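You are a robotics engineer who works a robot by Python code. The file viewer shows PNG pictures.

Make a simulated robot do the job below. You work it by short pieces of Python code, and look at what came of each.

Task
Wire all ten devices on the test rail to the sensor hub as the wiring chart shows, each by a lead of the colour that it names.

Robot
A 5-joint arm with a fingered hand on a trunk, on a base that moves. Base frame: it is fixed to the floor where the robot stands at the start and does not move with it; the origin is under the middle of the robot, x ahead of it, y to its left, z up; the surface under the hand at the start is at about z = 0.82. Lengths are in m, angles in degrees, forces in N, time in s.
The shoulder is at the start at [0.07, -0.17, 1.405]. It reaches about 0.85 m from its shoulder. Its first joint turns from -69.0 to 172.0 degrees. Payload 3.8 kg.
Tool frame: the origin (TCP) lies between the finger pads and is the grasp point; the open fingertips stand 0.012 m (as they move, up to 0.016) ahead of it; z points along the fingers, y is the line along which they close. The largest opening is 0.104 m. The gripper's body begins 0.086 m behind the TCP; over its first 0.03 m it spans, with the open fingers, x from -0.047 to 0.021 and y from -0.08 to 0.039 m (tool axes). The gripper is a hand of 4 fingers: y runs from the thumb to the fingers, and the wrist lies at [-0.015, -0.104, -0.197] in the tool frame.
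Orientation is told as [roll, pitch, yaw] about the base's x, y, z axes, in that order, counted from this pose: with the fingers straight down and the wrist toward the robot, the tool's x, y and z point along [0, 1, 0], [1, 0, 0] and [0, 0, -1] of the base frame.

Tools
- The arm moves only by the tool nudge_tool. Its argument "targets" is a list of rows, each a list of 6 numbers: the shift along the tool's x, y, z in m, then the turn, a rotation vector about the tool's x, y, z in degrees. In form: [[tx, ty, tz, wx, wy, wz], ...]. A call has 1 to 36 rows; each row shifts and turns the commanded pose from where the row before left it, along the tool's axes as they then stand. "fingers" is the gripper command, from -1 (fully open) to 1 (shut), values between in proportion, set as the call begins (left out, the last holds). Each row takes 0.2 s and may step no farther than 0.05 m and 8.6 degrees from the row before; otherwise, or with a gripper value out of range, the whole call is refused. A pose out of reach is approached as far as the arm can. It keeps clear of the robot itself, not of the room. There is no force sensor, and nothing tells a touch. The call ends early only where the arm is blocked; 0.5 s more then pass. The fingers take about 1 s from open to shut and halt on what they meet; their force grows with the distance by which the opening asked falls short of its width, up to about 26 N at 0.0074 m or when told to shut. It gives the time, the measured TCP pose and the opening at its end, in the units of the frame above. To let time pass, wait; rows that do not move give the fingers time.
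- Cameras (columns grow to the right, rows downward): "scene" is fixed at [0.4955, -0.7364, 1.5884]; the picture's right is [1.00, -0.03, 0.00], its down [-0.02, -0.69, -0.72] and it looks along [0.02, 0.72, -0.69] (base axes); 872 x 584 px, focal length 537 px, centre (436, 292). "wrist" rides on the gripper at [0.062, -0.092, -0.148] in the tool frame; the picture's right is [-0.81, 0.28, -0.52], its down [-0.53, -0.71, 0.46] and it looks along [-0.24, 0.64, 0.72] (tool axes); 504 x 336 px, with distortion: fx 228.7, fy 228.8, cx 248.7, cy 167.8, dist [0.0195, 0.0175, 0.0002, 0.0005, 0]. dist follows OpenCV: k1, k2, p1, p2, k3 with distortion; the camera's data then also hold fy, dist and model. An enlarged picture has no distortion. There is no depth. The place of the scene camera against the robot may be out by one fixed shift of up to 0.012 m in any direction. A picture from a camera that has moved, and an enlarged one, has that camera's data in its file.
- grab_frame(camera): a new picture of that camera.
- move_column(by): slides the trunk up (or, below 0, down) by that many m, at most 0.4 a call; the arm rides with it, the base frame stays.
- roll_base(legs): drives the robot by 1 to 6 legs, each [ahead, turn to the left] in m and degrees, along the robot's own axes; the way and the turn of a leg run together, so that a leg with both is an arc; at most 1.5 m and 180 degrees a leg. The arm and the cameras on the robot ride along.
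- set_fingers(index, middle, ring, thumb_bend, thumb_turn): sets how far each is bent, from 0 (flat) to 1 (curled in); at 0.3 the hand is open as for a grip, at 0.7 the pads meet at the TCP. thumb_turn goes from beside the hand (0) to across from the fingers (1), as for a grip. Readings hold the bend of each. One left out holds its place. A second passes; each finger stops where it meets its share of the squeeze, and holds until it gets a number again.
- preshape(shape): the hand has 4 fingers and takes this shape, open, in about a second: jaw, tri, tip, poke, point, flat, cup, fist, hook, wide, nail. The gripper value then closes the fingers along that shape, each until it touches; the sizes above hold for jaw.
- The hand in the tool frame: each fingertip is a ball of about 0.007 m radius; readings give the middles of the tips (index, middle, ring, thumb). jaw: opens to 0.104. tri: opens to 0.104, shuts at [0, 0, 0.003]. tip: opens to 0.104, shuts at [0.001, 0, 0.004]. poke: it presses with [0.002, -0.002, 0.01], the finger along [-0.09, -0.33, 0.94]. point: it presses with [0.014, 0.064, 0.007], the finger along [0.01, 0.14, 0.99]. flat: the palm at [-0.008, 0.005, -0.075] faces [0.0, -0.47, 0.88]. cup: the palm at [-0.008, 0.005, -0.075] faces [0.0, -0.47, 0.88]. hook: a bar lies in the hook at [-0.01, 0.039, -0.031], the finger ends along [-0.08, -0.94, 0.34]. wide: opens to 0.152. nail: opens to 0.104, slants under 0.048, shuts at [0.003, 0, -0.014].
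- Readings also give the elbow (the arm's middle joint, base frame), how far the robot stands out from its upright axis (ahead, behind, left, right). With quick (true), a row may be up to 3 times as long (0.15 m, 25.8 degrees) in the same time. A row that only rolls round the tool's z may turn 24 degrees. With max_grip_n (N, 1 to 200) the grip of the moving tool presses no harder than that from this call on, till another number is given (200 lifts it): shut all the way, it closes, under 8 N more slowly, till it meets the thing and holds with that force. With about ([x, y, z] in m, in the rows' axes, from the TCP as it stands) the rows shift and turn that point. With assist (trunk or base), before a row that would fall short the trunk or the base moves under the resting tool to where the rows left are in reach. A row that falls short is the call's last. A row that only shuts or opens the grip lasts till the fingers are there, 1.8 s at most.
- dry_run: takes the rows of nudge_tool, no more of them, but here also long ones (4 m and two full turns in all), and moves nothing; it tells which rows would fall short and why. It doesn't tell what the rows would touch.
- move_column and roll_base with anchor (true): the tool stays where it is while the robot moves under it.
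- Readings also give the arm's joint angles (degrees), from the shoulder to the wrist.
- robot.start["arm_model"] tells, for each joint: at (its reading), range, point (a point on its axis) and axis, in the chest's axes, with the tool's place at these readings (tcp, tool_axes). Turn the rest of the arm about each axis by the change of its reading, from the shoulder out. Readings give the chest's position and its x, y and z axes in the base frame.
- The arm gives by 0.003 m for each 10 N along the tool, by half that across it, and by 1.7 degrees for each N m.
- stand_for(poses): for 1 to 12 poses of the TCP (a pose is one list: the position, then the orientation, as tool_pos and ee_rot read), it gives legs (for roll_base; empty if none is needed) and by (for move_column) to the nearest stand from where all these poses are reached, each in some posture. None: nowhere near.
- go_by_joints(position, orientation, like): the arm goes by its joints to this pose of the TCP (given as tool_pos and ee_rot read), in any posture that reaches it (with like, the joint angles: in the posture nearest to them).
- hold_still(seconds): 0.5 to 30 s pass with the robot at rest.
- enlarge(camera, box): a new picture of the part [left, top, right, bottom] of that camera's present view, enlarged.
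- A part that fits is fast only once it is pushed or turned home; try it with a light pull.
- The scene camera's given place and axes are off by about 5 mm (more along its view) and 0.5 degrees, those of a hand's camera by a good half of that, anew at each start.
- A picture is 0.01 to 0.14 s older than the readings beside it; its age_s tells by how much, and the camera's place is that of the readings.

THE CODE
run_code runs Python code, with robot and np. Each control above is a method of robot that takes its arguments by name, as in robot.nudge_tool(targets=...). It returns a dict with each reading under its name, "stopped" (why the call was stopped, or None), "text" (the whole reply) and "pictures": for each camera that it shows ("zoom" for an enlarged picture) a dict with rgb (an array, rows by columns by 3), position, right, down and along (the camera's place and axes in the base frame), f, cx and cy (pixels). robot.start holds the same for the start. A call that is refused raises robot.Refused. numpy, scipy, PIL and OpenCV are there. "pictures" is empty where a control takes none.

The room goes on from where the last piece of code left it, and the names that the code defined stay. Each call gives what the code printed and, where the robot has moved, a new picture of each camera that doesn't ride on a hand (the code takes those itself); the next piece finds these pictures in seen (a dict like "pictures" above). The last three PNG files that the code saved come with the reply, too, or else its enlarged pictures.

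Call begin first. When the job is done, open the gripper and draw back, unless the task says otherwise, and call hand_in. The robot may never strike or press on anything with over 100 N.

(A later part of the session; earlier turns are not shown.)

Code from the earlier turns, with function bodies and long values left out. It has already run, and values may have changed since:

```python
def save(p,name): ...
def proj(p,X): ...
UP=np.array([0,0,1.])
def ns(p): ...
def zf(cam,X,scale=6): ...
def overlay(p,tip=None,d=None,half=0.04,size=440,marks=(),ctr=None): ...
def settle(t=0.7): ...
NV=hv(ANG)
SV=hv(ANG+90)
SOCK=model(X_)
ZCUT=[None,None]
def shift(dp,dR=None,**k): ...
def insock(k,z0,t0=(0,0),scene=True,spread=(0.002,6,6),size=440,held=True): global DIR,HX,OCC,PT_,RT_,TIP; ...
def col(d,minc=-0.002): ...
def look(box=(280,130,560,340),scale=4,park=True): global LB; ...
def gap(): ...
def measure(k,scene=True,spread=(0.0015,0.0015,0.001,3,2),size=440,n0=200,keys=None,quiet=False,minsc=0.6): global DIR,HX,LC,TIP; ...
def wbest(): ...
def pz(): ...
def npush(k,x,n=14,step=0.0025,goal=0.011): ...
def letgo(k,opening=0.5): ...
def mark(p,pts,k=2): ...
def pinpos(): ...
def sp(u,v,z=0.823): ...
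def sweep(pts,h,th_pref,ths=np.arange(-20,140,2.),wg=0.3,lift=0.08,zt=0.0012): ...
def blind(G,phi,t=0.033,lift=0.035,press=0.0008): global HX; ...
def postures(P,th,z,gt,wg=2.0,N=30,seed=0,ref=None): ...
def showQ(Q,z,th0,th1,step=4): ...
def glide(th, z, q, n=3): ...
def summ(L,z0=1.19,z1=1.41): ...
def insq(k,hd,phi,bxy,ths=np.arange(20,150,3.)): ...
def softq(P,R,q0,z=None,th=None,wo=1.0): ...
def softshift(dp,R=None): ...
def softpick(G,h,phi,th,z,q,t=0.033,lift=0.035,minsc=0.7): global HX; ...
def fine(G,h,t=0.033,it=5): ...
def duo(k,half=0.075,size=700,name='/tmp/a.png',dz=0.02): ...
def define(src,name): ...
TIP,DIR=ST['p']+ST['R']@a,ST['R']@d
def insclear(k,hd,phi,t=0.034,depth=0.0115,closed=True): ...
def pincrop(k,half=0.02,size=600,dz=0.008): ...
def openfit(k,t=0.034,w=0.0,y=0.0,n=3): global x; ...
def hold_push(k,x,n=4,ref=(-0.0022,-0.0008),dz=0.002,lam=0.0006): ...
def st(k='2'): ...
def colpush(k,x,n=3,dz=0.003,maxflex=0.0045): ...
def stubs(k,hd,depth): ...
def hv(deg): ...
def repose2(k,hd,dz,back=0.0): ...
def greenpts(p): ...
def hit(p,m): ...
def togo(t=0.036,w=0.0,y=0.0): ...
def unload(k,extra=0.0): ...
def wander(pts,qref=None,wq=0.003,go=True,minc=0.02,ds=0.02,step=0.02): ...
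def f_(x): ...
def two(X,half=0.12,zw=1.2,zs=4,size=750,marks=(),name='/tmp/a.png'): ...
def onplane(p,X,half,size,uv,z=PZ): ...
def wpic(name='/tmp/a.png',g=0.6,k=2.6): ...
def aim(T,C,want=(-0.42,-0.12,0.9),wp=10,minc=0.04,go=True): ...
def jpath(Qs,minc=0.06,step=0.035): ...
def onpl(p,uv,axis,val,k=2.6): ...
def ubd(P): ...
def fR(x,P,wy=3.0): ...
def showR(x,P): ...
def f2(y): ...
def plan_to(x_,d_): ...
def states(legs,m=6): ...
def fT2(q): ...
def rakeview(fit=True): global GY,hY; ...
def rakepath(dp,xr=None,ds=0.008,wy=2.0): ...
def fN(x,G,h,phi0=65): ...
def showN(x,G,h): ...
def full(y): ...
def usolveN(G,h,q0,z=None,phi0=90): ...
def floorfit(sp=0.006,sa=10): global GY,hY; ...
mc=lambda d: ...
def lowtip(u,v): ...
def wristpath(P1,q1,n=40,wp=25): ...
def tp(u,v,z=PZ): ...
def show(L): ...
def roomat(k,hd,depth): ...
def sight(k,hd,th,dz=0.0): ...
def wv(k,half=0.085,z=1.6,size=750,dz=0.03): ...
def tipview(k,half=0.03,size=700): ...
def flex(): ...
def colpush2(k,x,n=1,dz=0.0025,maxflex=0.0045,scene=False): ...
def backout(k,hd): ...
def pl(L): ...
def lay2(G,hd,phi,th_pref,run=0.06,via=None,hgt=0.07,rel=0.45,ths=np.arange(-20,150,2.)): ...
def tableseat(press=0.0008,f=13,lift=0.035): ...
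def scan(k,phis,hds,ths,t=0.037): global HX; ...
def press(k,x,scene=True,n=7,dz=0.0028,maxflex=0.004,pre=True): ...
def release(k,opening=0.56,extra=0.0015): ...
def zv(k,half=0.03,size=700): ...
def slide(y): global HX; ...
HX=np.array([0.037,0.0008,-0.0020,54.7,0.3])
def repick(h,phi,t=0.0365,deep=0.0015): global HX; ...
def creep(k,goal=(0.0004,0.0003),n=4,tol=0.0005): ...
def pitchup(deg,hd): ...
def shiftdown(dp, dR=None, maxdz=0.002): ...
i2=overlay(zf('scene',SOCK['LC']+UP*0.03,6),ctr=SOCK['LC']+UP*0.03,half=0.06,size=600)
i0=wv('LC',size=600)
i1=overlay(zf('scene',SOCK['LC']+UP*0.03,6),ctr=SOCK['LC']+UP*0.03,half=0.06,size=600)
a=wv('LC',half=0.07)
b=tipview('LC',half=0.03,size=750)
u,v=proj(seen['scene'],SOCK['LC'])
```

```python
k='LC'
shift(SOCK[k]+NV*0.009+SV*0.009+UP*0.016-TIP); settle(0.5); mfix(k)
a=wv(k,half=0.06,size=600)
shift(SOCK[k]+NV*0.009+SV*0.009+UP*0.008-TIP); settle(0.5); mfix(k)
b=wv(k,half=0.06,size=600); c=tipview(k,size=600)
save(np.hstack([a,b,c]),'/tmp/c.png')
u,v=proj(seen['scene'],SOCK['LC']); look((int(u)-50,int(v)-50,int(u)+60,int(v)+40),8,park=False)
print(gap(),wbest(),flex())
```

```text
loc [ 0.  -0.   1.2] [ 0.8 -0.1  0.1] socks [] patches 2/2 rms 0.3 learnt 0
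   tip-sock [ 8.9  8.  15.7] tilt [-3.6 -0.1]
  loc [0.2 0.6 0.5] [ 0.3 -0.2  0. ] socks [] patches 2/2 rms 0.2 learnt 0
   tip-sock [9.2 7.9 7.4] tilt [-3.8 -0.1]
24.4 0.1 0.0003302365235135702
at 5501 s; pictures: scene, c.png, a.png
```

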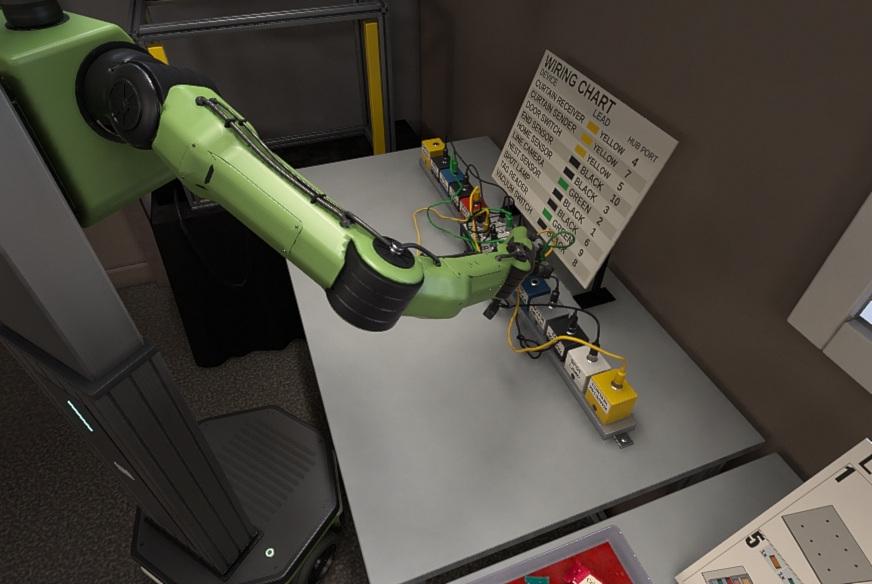

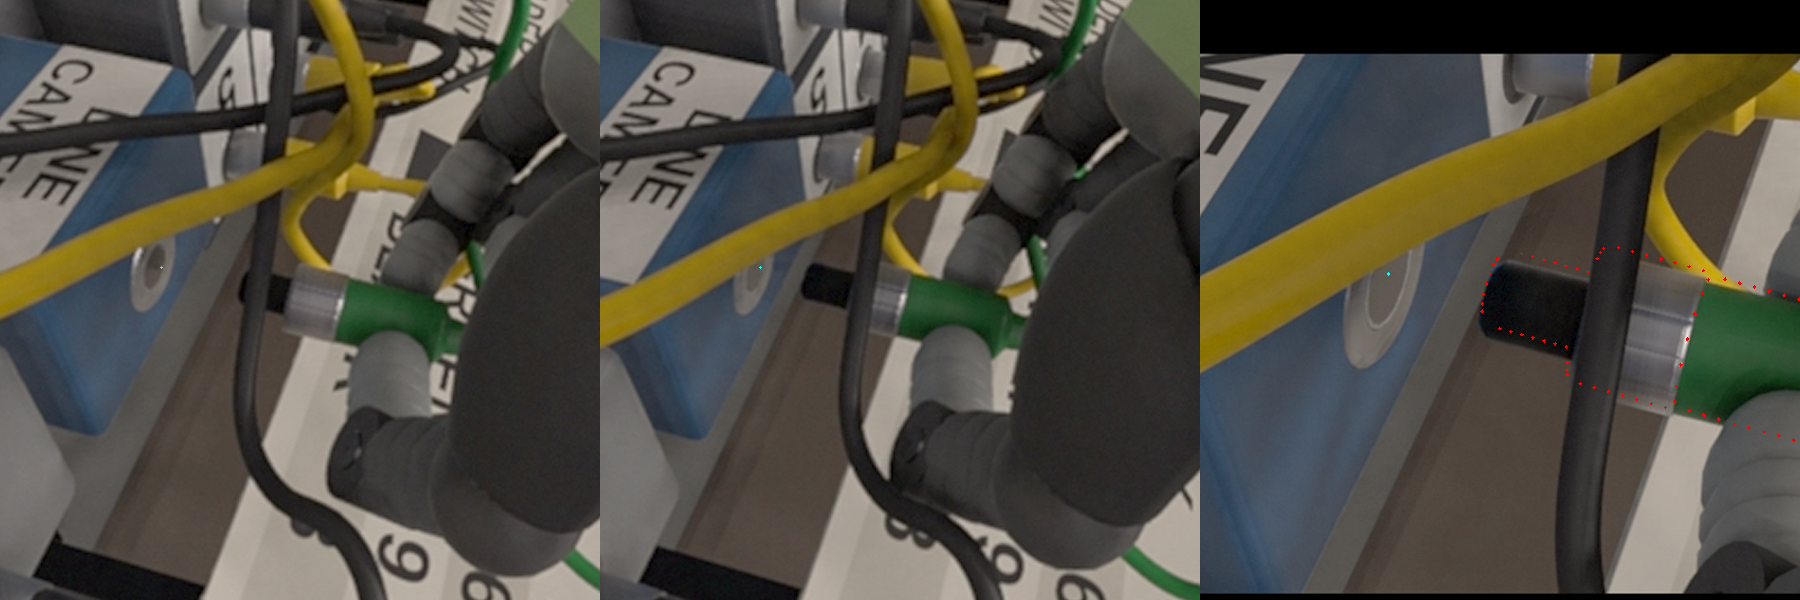

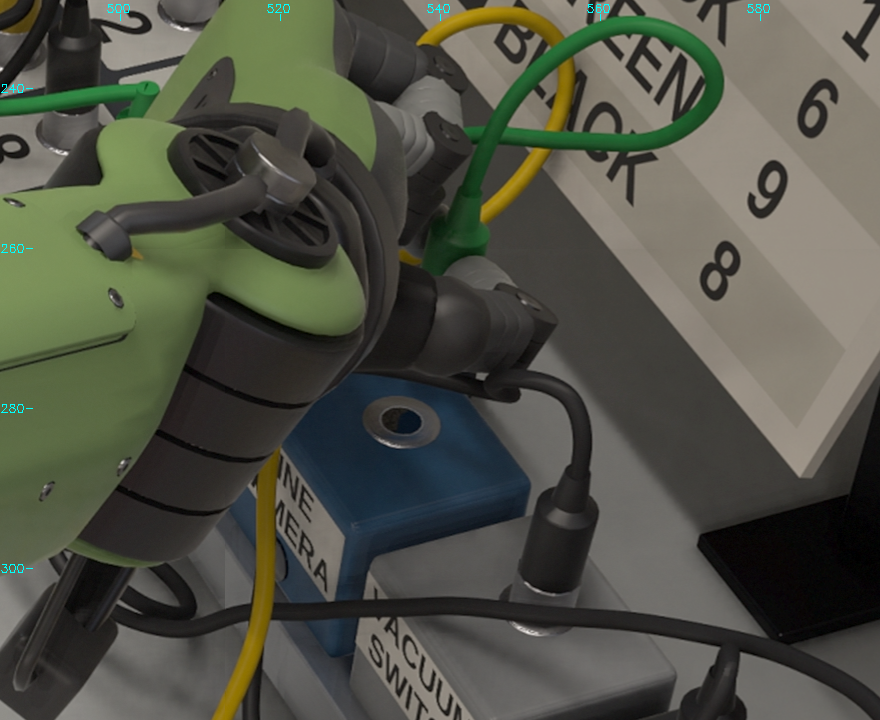

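```python
shift(SOCK[k]+NV*0.009+SV*0.008+UP*0.0045-TIP); settle(0.5); mfix(k)
shift(SOCK[k]+UP*0.0045-TIP); settle(0.5); mfix(k)
b=wv(k,half=0.06,size=600); c=tipview(k,size=600)
save(np.hstack([b,c]),'/tmp/c.png')
u,v=proj(seen['scene'],SOCK['LC']); look((int(u)-50,int(v)-50,int(u)+60,int(v)+40),8,park=False)
print(gap(),wbest(),flex())
```

```text
loc [-1.1  0.5 -0.1] [-0.4  0.1  1.1] socks [] patches 2/2 rms 0.3 learnt 0
   tip-sock [9.  8.8 4.9] tilt [-3.9 -0.1]
  loc [ 0.2 -0.1  0.5] [-0.1 -0.4  0.2] socks [] patches 2/2 rms 0.3 learnt 0
   tip-sock [ 0.2 -0.1  4.8] tilt [-3.8 -0.2]
24.4 0.1 0.0002115665986802871
at 5505 s; pictures: scene, c.png, a.png
```

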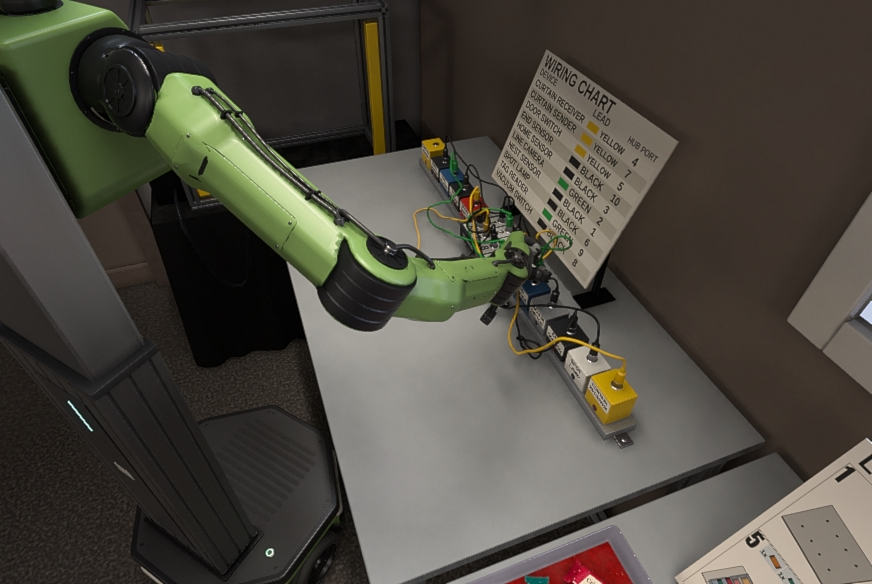

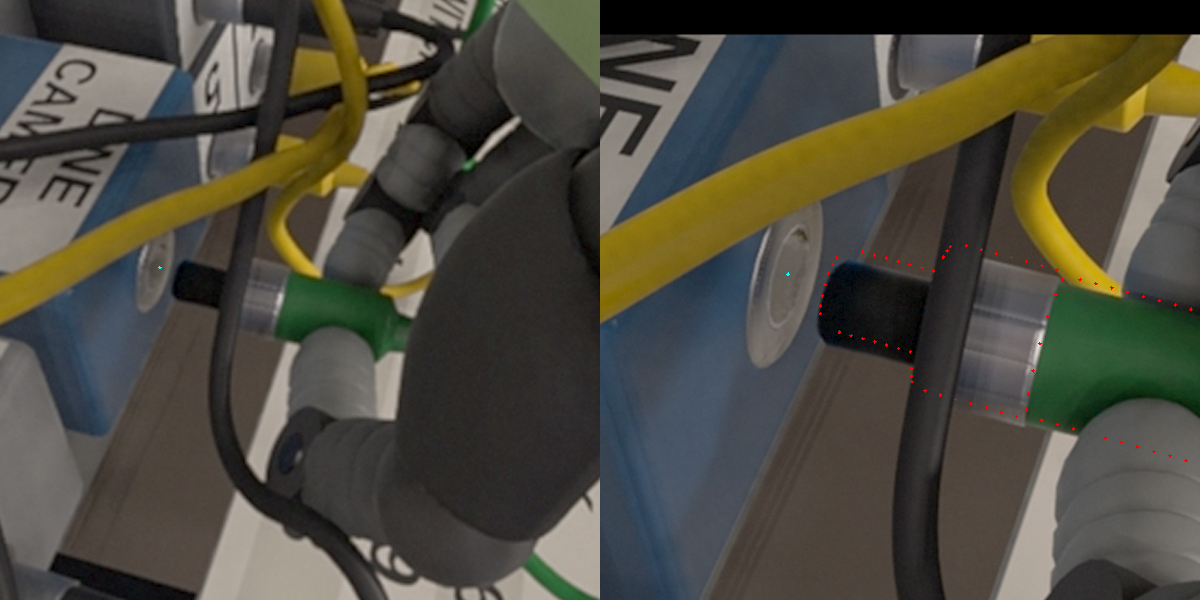

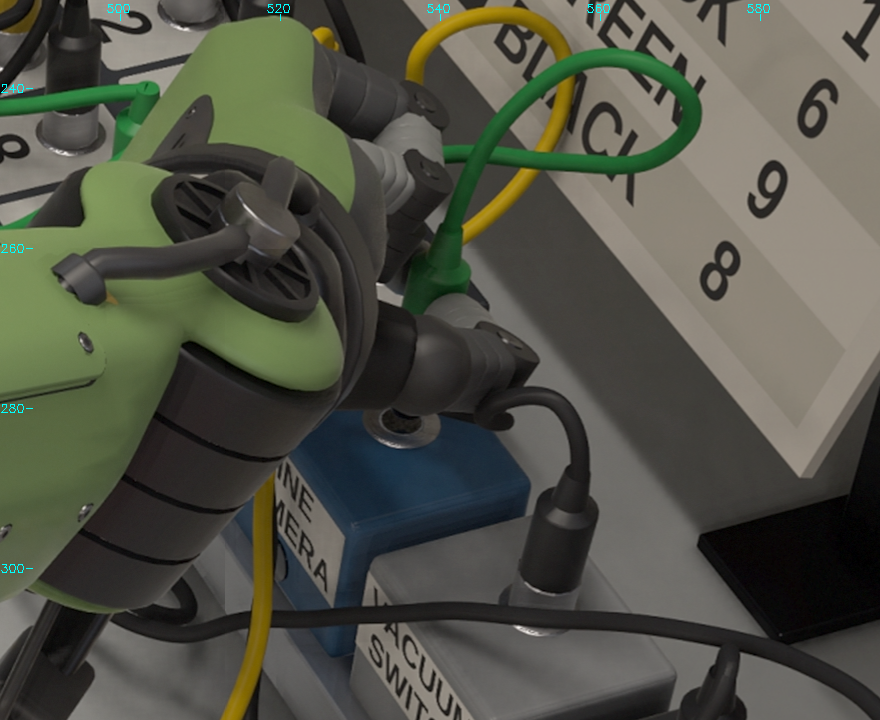

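```python
keep=HX.copy()
ZCUT[1]=None
try:
    o=measure(k,scene=False,spread=(0.001,0.001,0.0007,2,2),minsc=0.4)
except RuntimeError as e: print(e)
print(keep,HX)
save(tipview(k,size=700),'/tmp/c.png')
```

```text
loc [ 0.2 -0.1  0.5] [-0.1 -0.4  0.2] socks [] patches 2/2 rms 0.3 learnt 0
HX [36.   2.8 -0.9 62.1 -2.7] [1.26] | tip-sock n,s,z [ 1.  -1.3  4.8] tilt [-3.2 -1.7] gap 24.4
[ 0.036   0.0023 -0.0007 62.5702 -1.1255] [ 0.036   0.0028 -0.0009 62.0972 -2.6962]
    X=SOCK[k]; Lc=localize([j for j in near(k,5) if j!=k],verbose=False); views=[applyloc(zf('wrist',X+UP*0.018,4.5),Lc)]; pt,Rt=PT_,RT_=tool_from_cam(views[0])
    if scene: views.append(zf('scene',X+UP*0.02,6))
    OCC=occluders(pt,Rt); ZCUT[0]=X[2]+0.0005; ft=ftip(); ym=(ft[1]+ft[4])/2000+0.0005; hold=gap()<28.5
        x,s=fitplug(views,mk,[z0,t0[0],t0[1],0,0],list(spread)+[0.0003,0.0003],prior=lambda x:0.02*((x[3]/0.0003)**2+(x[4]/0.0003)**2)+(0.02*((yof(x)-ym)/0.0009)**2 if hold else 0),n0=250); ims=[overlay(p,*mk(x),half=0.04,size=size) for p in views]
    finally: OCC=None; ZCUT[0]=None
    TIP,DIR=mk(x); a,d=Rt.T@(TIP-pt),Rt.T@DIR; phi=np.degrees(np.arctan2(d[0],d[2])); t=(a-PIN)@d; r=a-t*d-PIN
    HX=np.array([t,r@np.array([-np.cos(np.radians(phi)),0,np.sin(np.radians(phi))]),r[1],phi,np.degrees(np.arcsin(d[1]))])
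    print(k,'depth %.1f tilt n %.1f s %.1f'%(x[0]*1000,x[1],x[2]),s,'HX',np.round(HX*[1000,1000,1000,1,1],1),'tool',np.round(ns(pt-X)*1000,1),ftip()); return x,ims

at 5505 s; pictures: a.png, c.png
```

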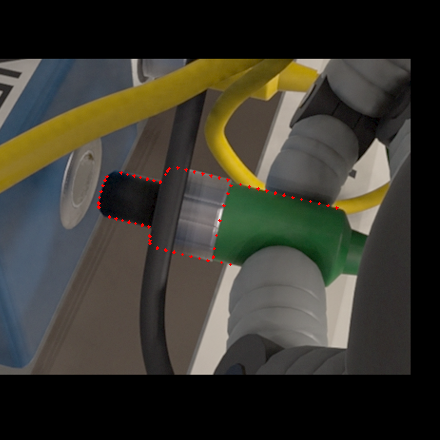

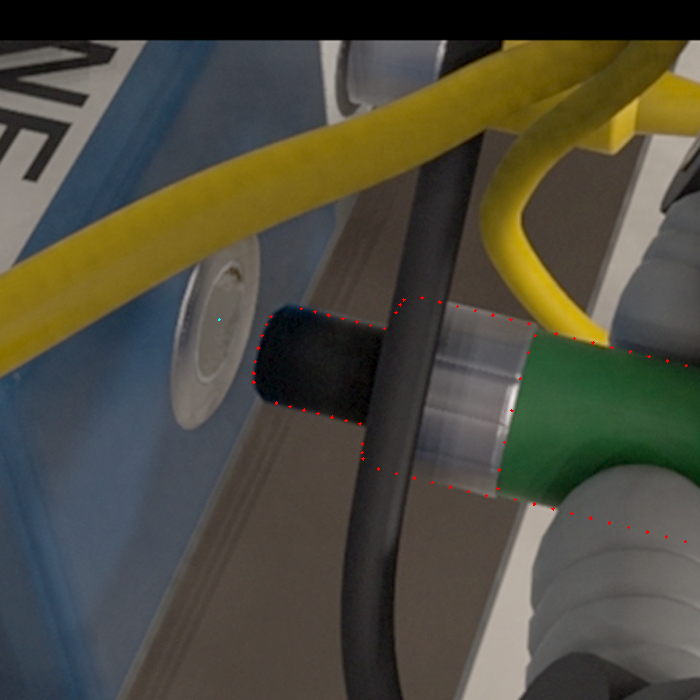

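```python
creep(k); mfix(k)
p=zf('scene',SOCK[k]+UP*0.008,6)
s_=overlay(p,TIP,DIR,ctr=SOCK[k]+UP*0.008,half=0.02,size=700,marks=[SOCK[k]])
s_=np.clip(255*(s_/255.)**0.6,0,255).astype(np.uint8)
save(np.hstack([tipview(k),s_]),'/tmp/c.png')
```

```text
tip-sock [0.4 0.1 4.3] tilt [-3.3 -1.6]
  loc [-0.6  0.   0.1] [-0.5 -0.2  0.9] socks [] patches 2/2 rms 0.5 learnt 0
   tip-sock [0.4 0.1 4.3] tilt [-3.3 -1.6]
at 5506 s; pictures: scene, c.png
```

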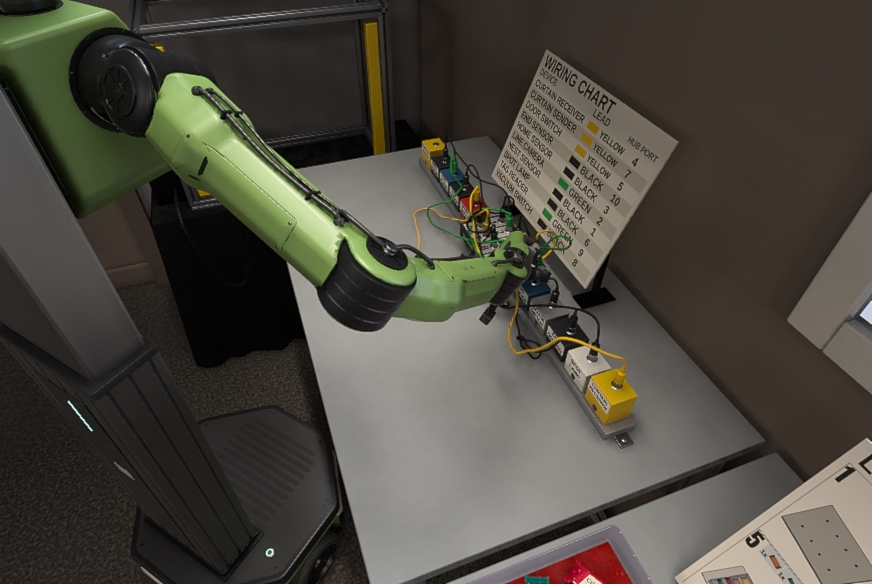

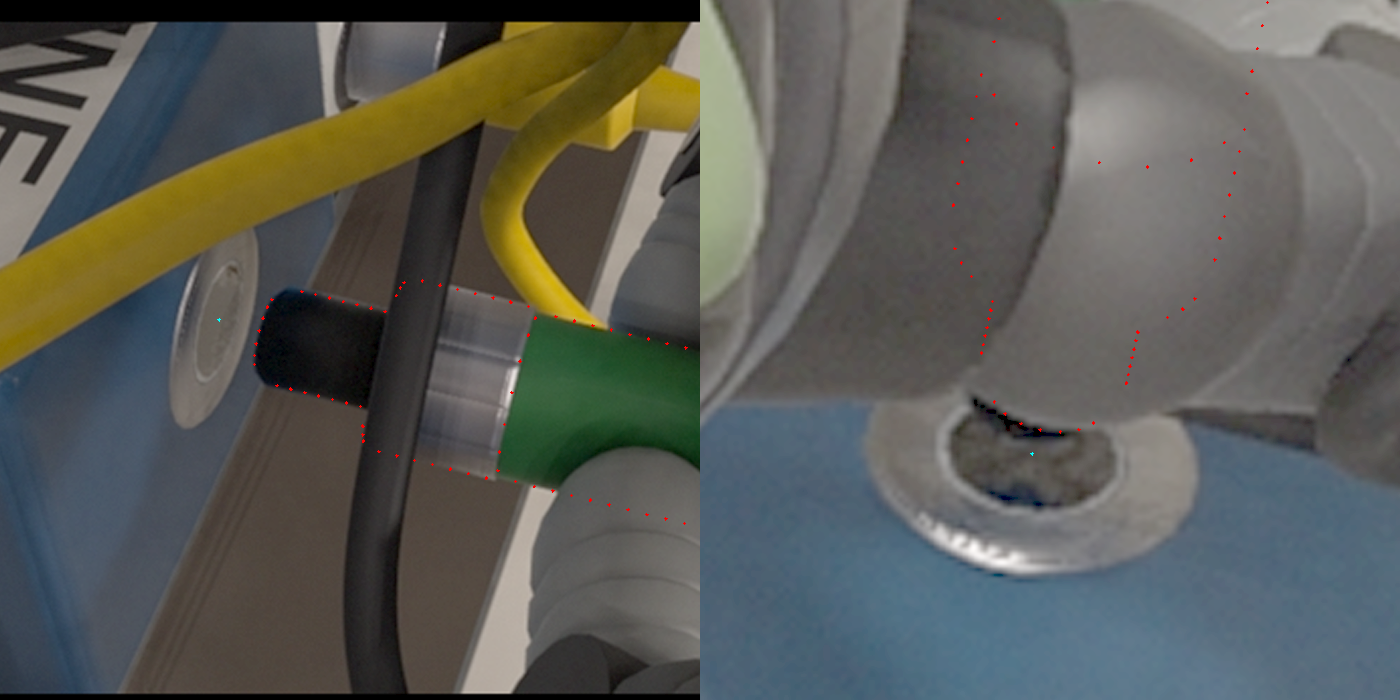

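```python
col(-0.0043-0.003); settle(0.5); mfix(k)
a=tipview(k)
x,o=insock(k,0.0028,(-3,-1.5),scene=False,spread=(0.0015,3,3),size=700)
save(np.hstack([a,o[0]]),'/tmp/c.png'); print(flex(),gap(),wbest())
```

```text
loc [-0.1 -0.6 -0.1] [-0.6 -0.2  0.3] socks [] patches 3/3 rms 0.3 learnt 0
   tip-sock [ 0.1  0.4 -1.9] tilt [-3.4 -1.6]
LC depth 0.8 tilt n -1.4 s -1.3 [1.0] HX [35.   1.5 -1.5 60.1 -2.4] tool [12.9  2.9 28.9] [  2.8  10.5 -13.2   2.2 -14.6 -15.4]
0.0002615159794756122 25.1 0.9
at 5507 s; pictures: scene, c.png
```

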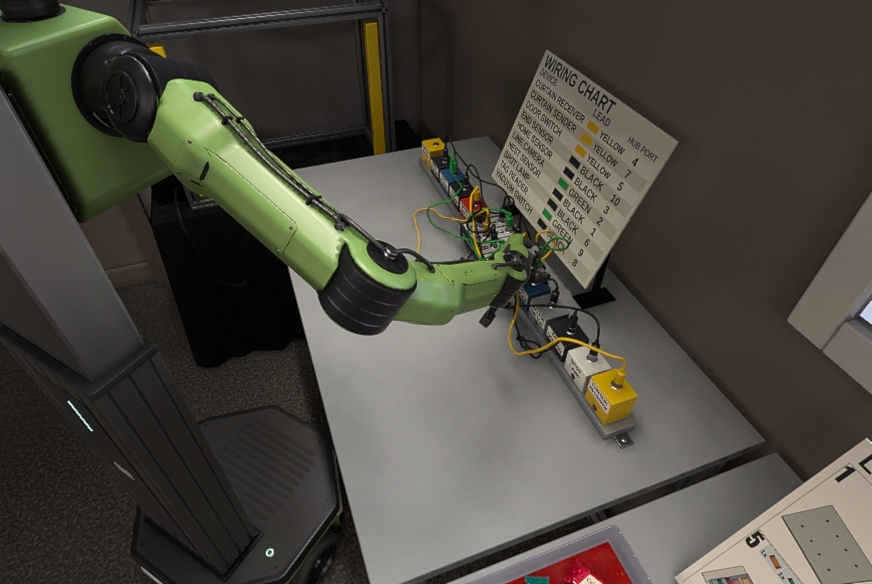

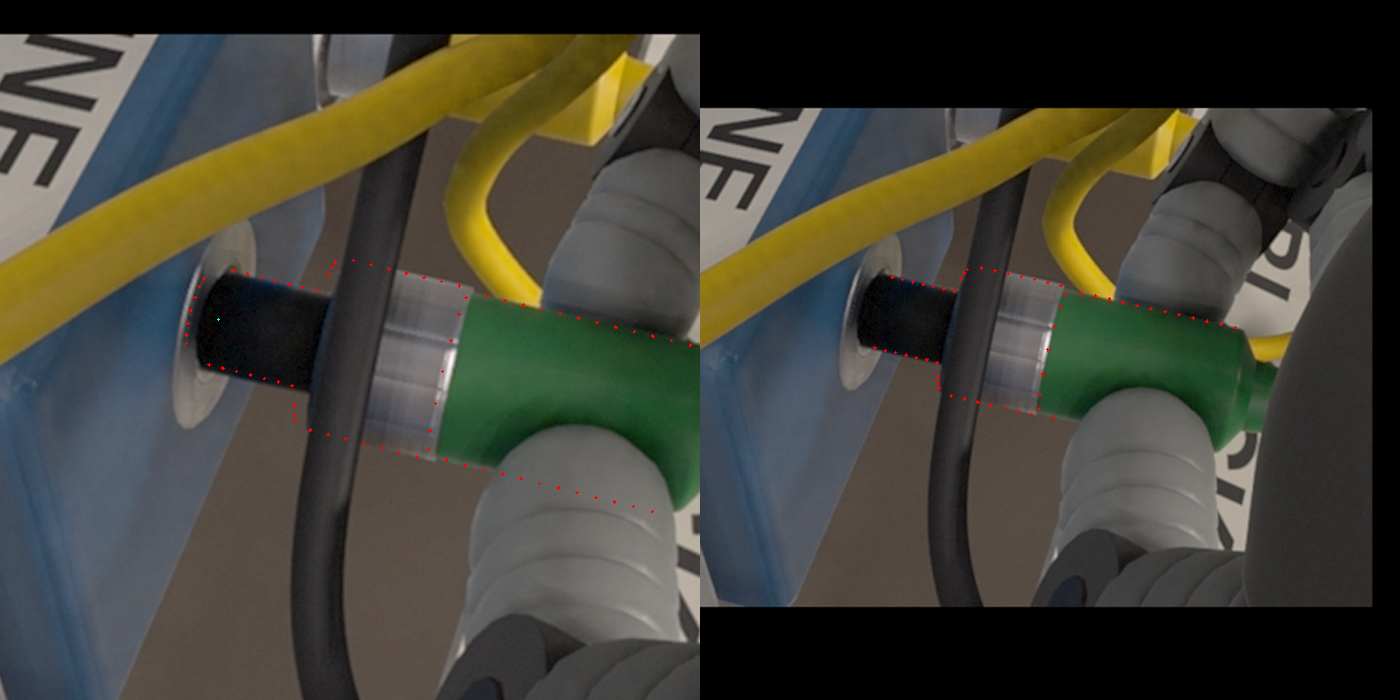

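```python
def sv(k,half=0.02,size=600):
    p=zf('scene',SOCK[k]+UP*0.008,6); s_=overlay(p,TIP,DIR,ctr=SOCK[k]+UP*0.008,half=half,size=size,marks=[SOCK[k]]); return np.clip(255*(s_/255.)**0.6,0,255).astype(np.uint8)
s0=sv(k)
col(0.003); settle(0.5)
try: measure(k,scene=False,spread=(0.001,0.001,0.0007,2,2),minsc=0.4)
except RuntimeError as e: print(e)
save(np.hstack([s0,sv(k),tipview(k,size=600)]),'/tmp/c.png')
```

```text
loc [-0.   0.  -0.4] [-0.3  0.1 -0. ] socks [] patches 2/2 rms 0.1 learnt 0
HX [35.2  0.1 -2.6 61.  -0.9] [1.18] | tip-sock n,s,z [-2.1 -0.7  1.1] tilt [-2.2  0.2] gap 25.2
at 5509 s; pictures: scene, a.png, c.png
```

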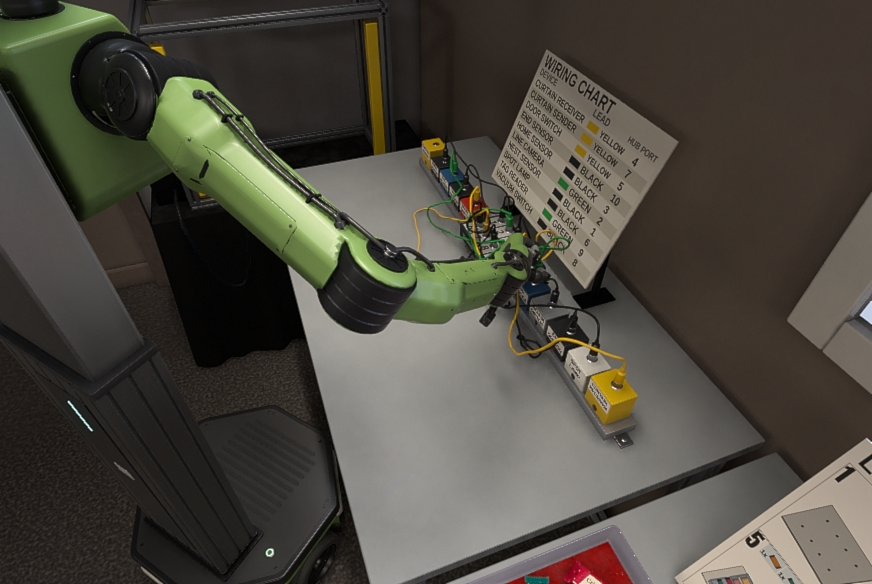

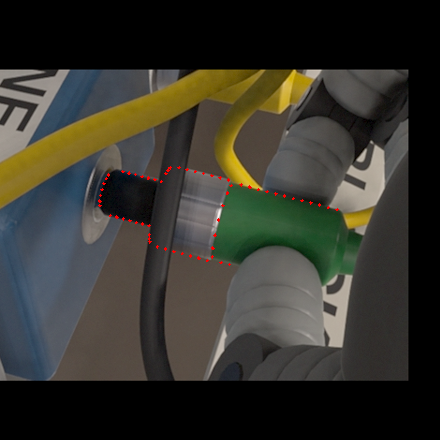

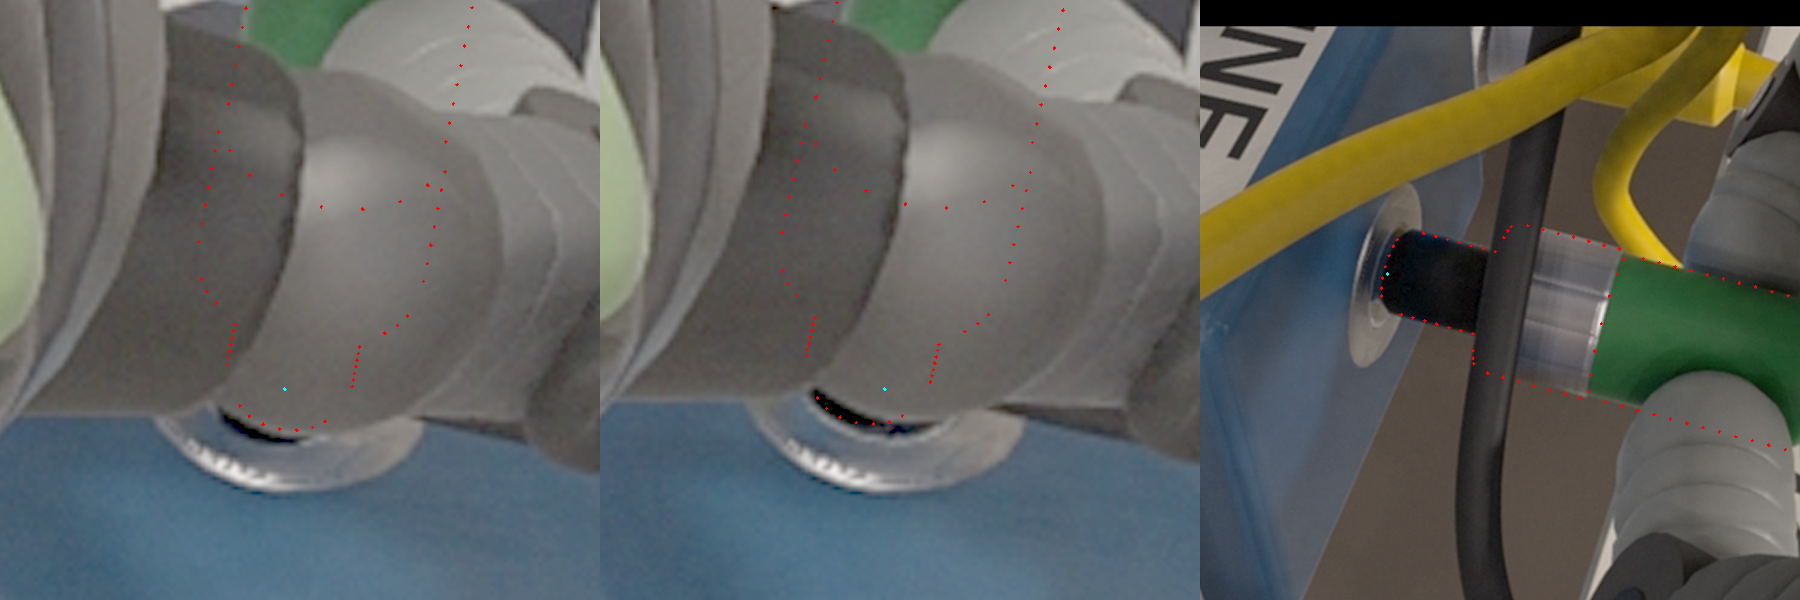

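```python
col(0.0015); settle(0.5); mfix(k)
creep(k,goal=(0.0,0.0002),tol=0.0004); mfix(k)
s0=sv(k); t0=tipview(k,size=600)
e=ns(TIP-SOCK[k]); col(-e[2]-0.003); settle(0.5); mfix(k)
save(np.vstack([np.hstack([s0,t0]),np.hstack([sv(k),tipview(k,size=600)])]),'/tmp/c.png'); print(flex(),gap(),wbest())
```

```text
loc [ 0.2 -0.1  0.1] [-0.2 -0.2 -0. ] socks [] patches 2/2 rms 0.2 learnt 0
   tip-sock [-1.6 -0.6  1.6] tilt [-2.4  0.2]
   tip-sock [-1.4 -0.1  3.1] tilt [-2.3  0.1]
   tip-sock [-1.  -0.2  3.7] tilt [-2.4  0.1]
   tip-sock [-1.  -0.2  3.7] tilt [-2.4  0.1]
   tip-sock [-1.  -0.2  3.7] tilt [-2.4  0.1]
  loc [ 0.3  0.1 -0.3] [-0.2 -0.1 -0.2] socks [] patches 2/2 rms 0.2 learnt 0
   tip-sock [-1.  -0.2  3.7] tilt [-2.4  0.1]
  loc [-0.2 -0.7 -0.2] [-0.8 -0.3  0.4] socks [] patches 3/3 rms 0.4 learnt 0
   tip-sock [-0.9  0.3 -2.4] tilt [-2.2  0.3]
0.00021157262008344692 24.0 0.0
at 5515 s; pictures: scene, c.png
```

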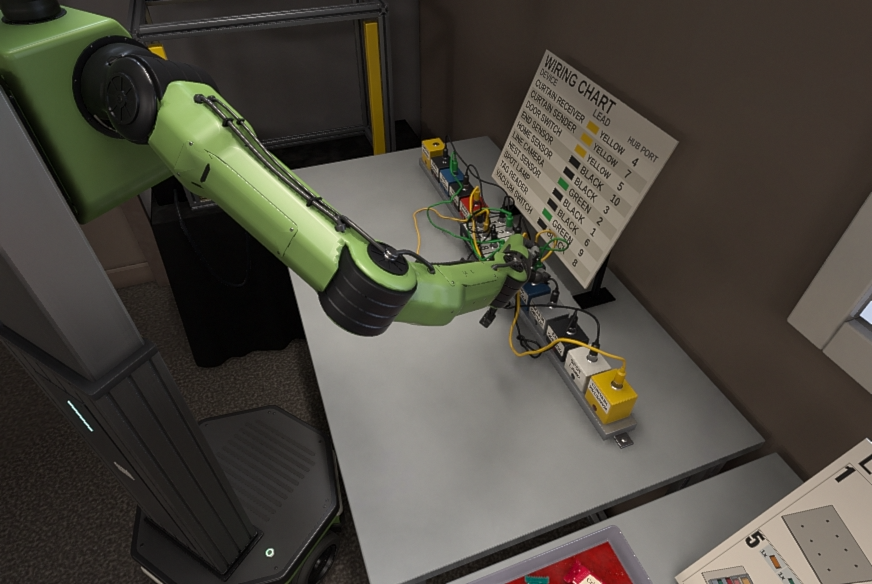

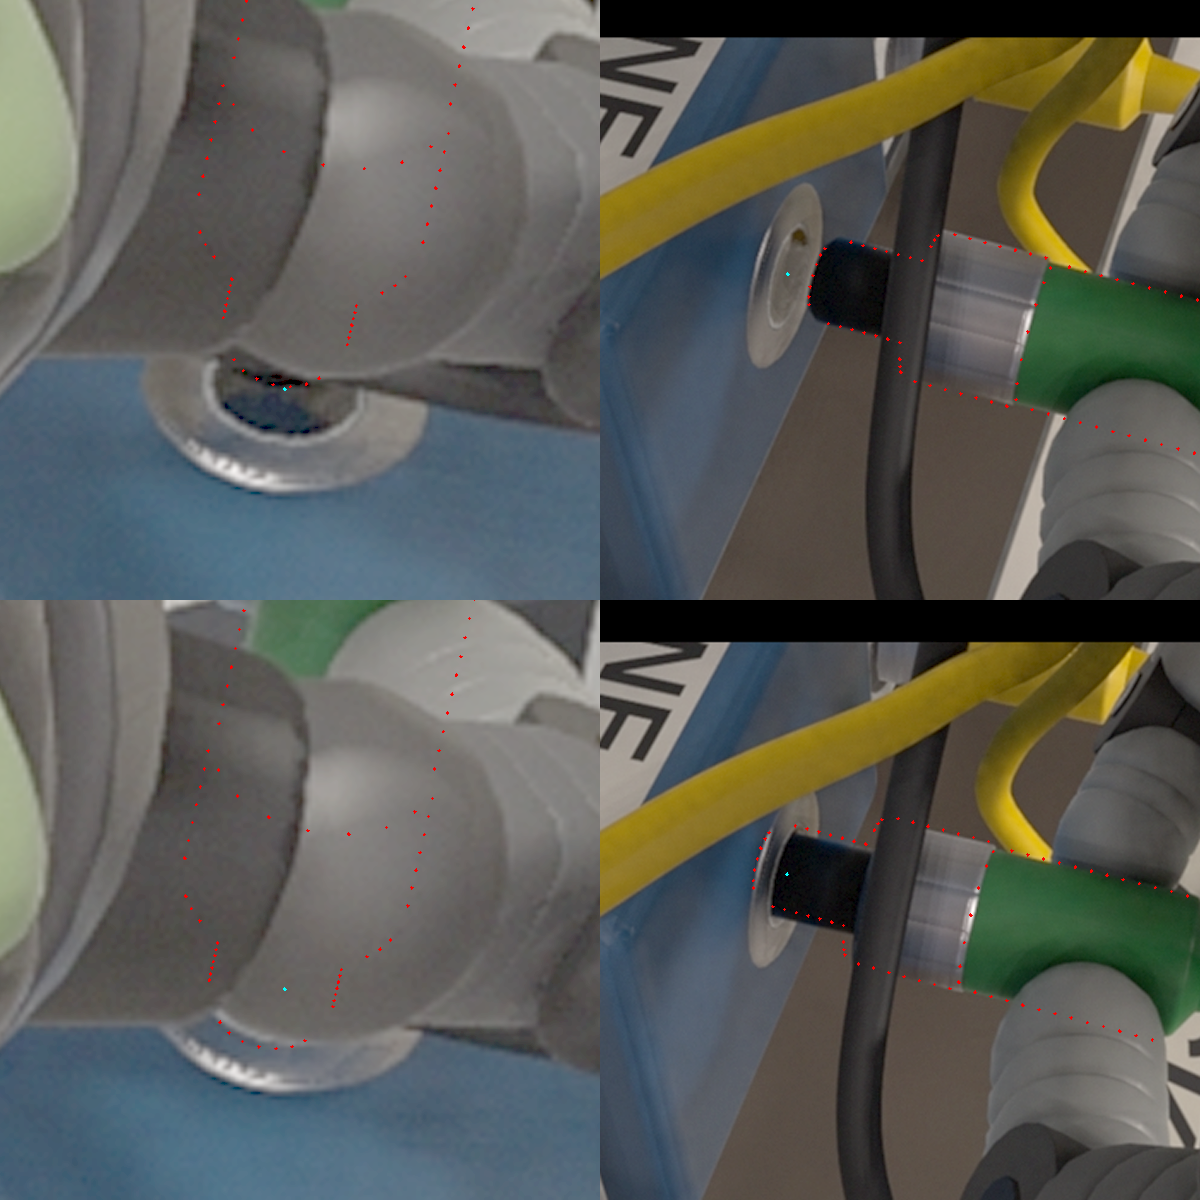

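```python
x,o=insock(k,0.0024,(-2,0),scene=False,spread=(0.0015,3,3),size=600)
x=colpush2(k,x,n=2,dz=0.0022)
save(np.hstack([o[0],zv(k,size=600),wv(k,half=0.06,size=600)]),'/tmp/c.png'); print(flex(),gap(),wbest())
```

```text
LC depth 2.1 tilt n -1.5 s -1.0 [0.97] HX [35.   0.7 -2.1 60.3 -2.2] tool [13.8  3.3 27.6] [  2.7   9.4 -12.3   2.2 -14.6 -15.4]
LC depth 2.7 tilt n -0.8 s -0.6 [0.86] HX [34.4  0.1 -2.5 59.5 -1.8] tool [13.8  3.4 26.3] [  2.7   9.4 -12.3   2.2 -14.6 -15.4]
   chest z 1.3015 flex 0.0004 gap 24.0 w 0.0
LC depth 4.6 tilt n -2.5 s -2.8 [0.77] HX [34.8  0.7 -2.1 61.3 -4. ] tool [14.2  4.3 24.7] [  2.7   9.4 -12.3   1.  -14.2 -14.4]
   chest z 1.3005 flex 0.0007 gap 23.6 w 0.3
0.0006701977334942454 23.6 0.3
at 5517 s; pictures: scene, b.png, c.png
```

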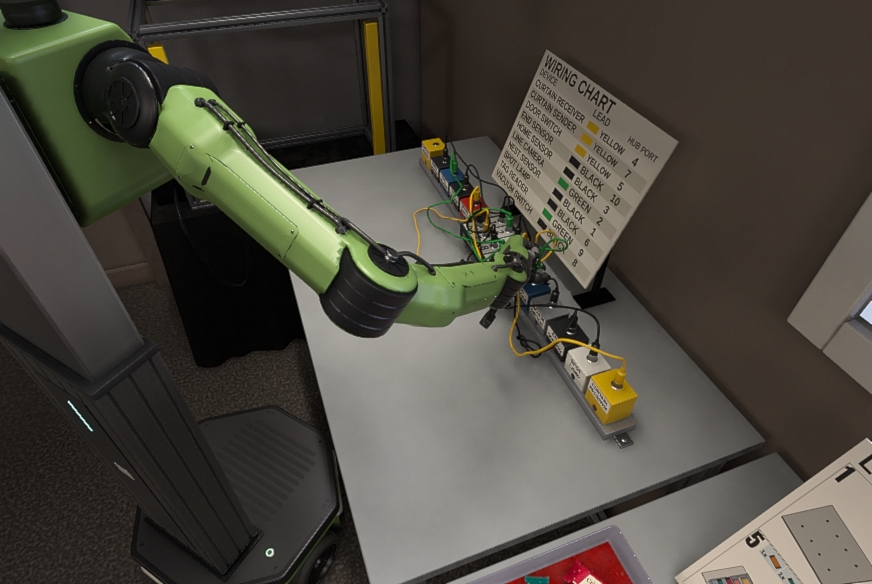

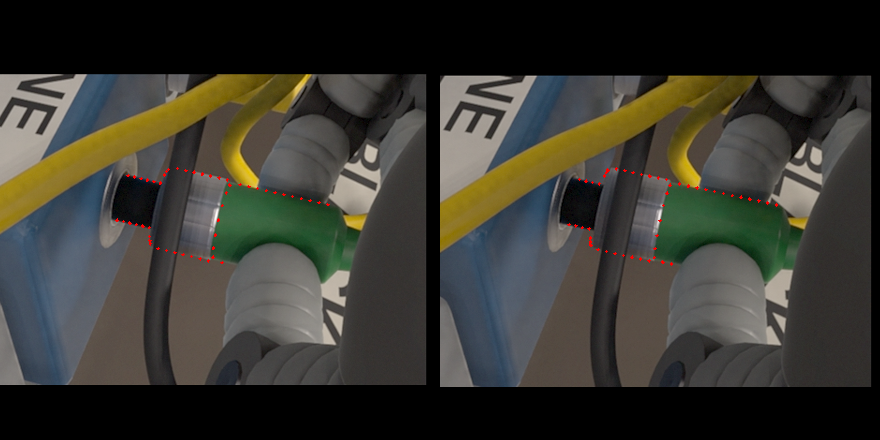

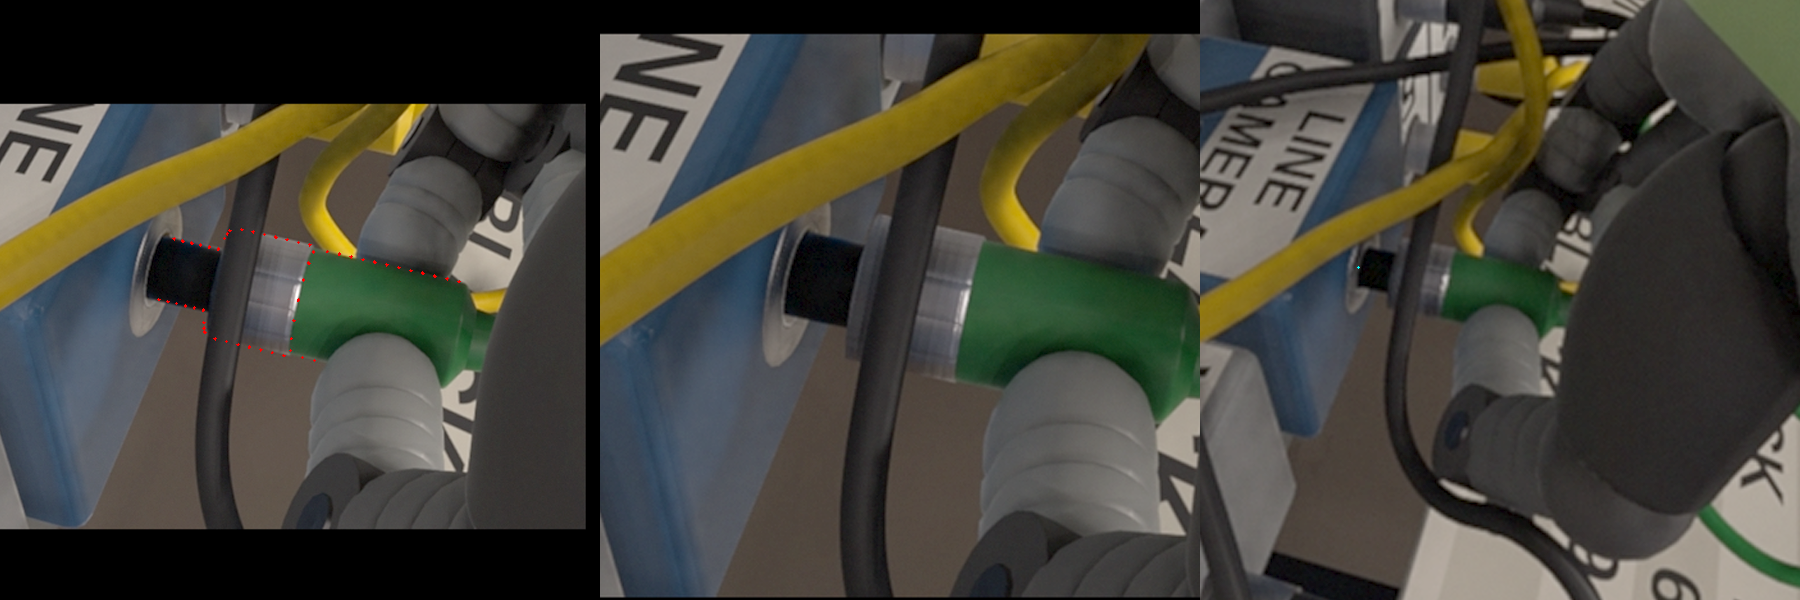

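```python
x=press(k,x,scene=False,pre=False)
```

```text
LC depth 5.1 tilt n -2.4 s -3.3 [0.74] HX [34.1  1.2 -1.4 61.2 -4.5] tool [13.6  3.8 23.5] [  3.9   9.8 -13.1   0.9 -13.  -14.8]
   flex 0.0014 gap 22.8 w 1.0
LC depth 6.2 tilt n -2.0 s -4.5 [0.71] HX [33.9  2.2 -0.5 60.9 -5.7] tool [12.5  3.5 22.4] [  2.3  10.6 -12.5   0.1 -13.1 -15.2]
   flex 0.0020 gap 23.7 w 1.2
LC depth 7.5 tilt n -2.5 s -4.9 [0.64] HX [33.   1.6 -0.9 61.6 -6.2] tool [13.1  4.1 20.1] [  2.3  10.6 -12.5  -0.1 -12.6 -16.5]
   flex 0.0026 gap 23.2 w 1.6
LC depth 10.9 tilt n 1.1 s -4.2 [0.38] HX [32.8 -0.2 -1.  57.9 -5.7] tool [13.1  3.6 16.5] [  2.3  10.6 -12.5  -0.1 -12.6 -16.5]
   flex 0.0027 gap 23.2 w -0.3
LC depth 11.2 tilt n -1.9 s -0.1 [0.33] HX [31.6 -0.1 -1.5 60.7 -1.5] tool [14.4  2.2 15.1] [  2.3  10.6 -12.5  -1.  -14.3 -16.4]
   flex 0.0034 gap 24.9 w -0.6
at 5526 s; pictures: scene, b.png, a.png
```

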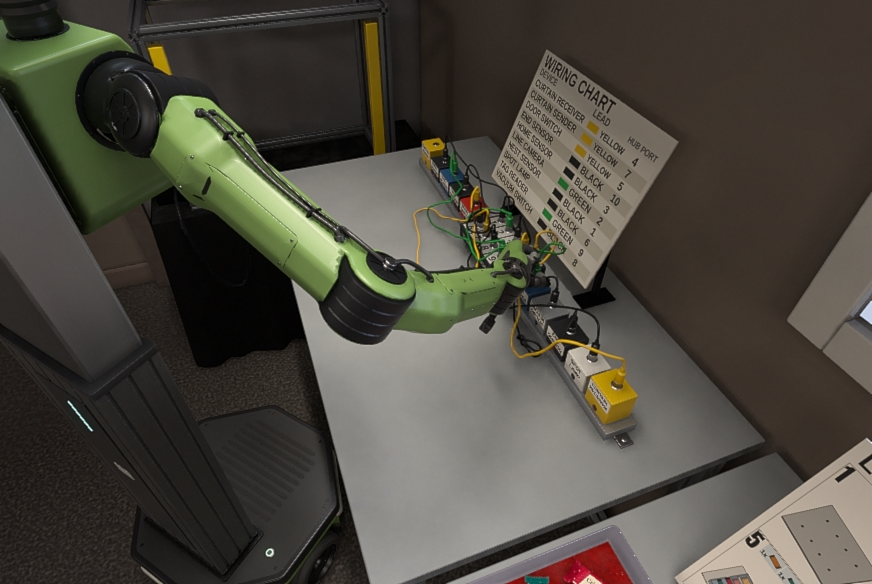

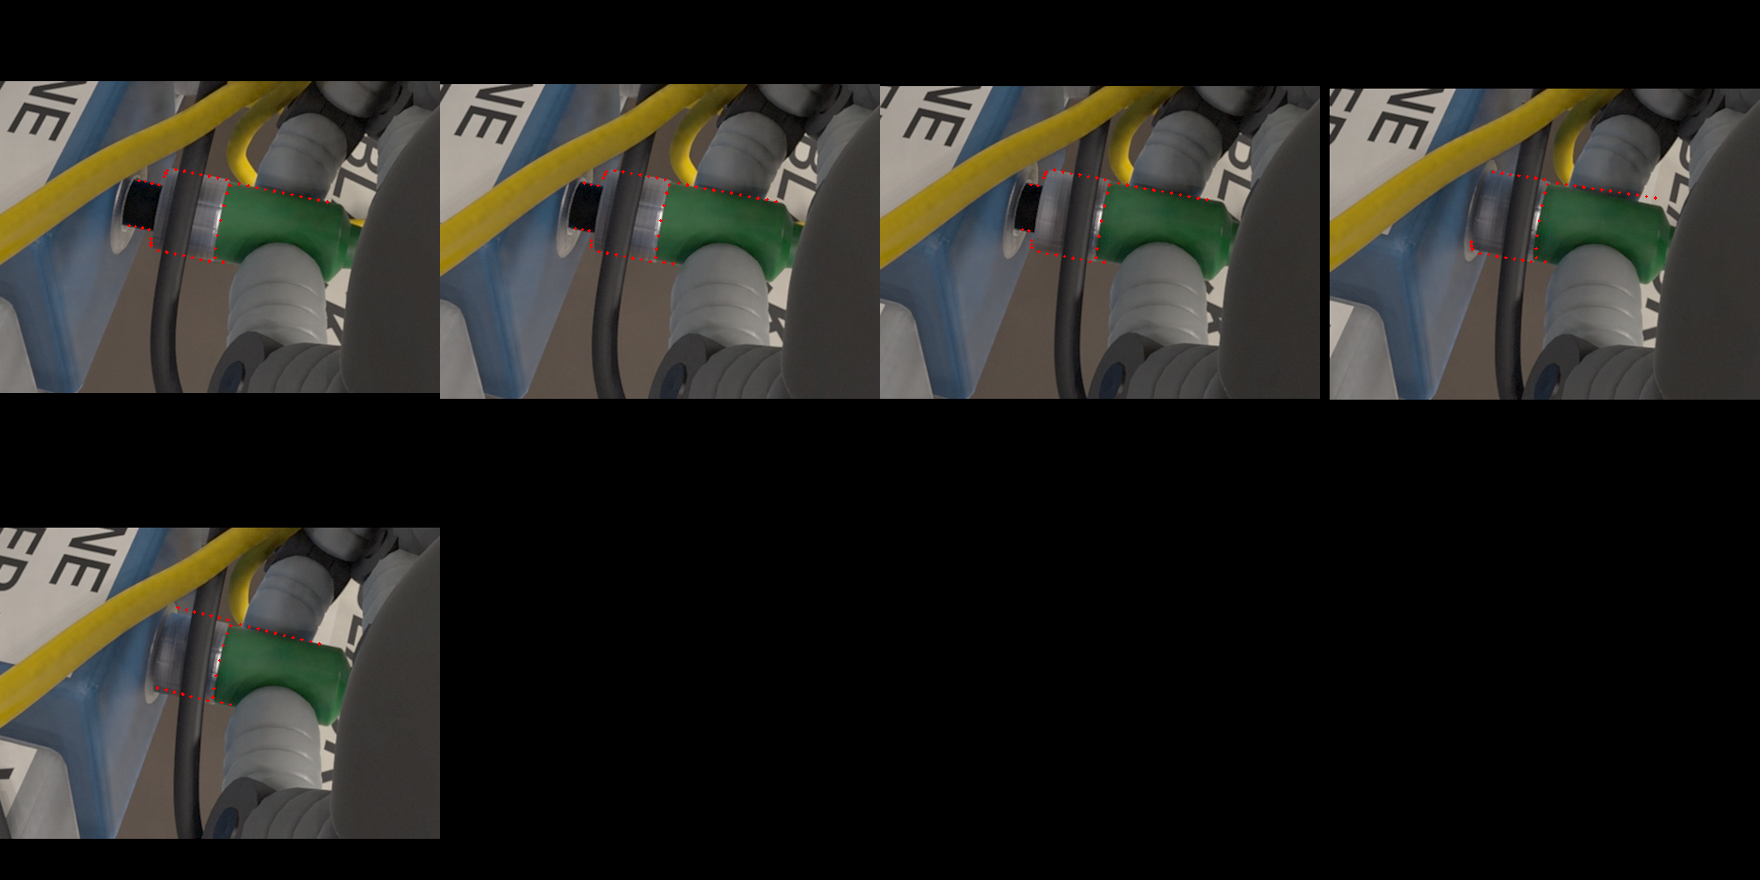

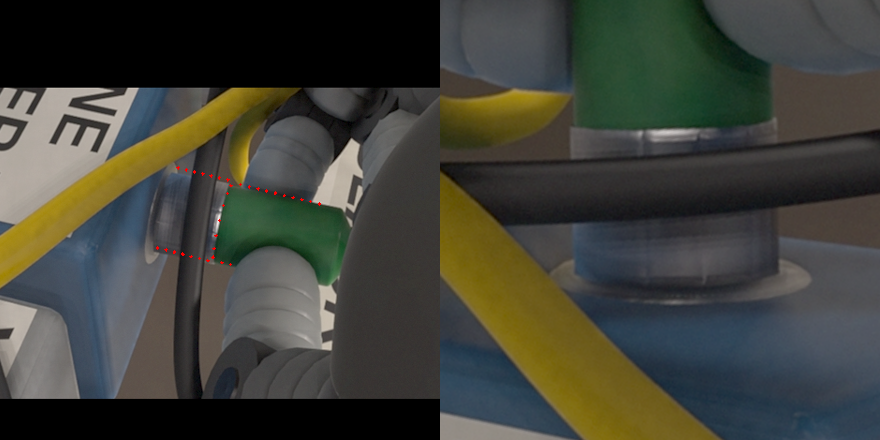

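```python
release(k,opening=0.58)
save(wv(k,half=0.09,size=800),'/tmp/c.png')
u,v=proj(seen['scene'],SOCK['LC']); look((int(u)-80,int(v)-70,int(u)+60,int(v)+50),7,park=False)
```

```text
[13.9  0.4 18.5] chest [-0.0007 -0.0601  1.2977] [0.0005 0.0004] rot [-58.5, -1.3, 110.9] [  4.1  10.2 -12.8   2.6 -12.5 -15.5]
at 5535 s; pictures: scene, b.png, c.png, a.png
```

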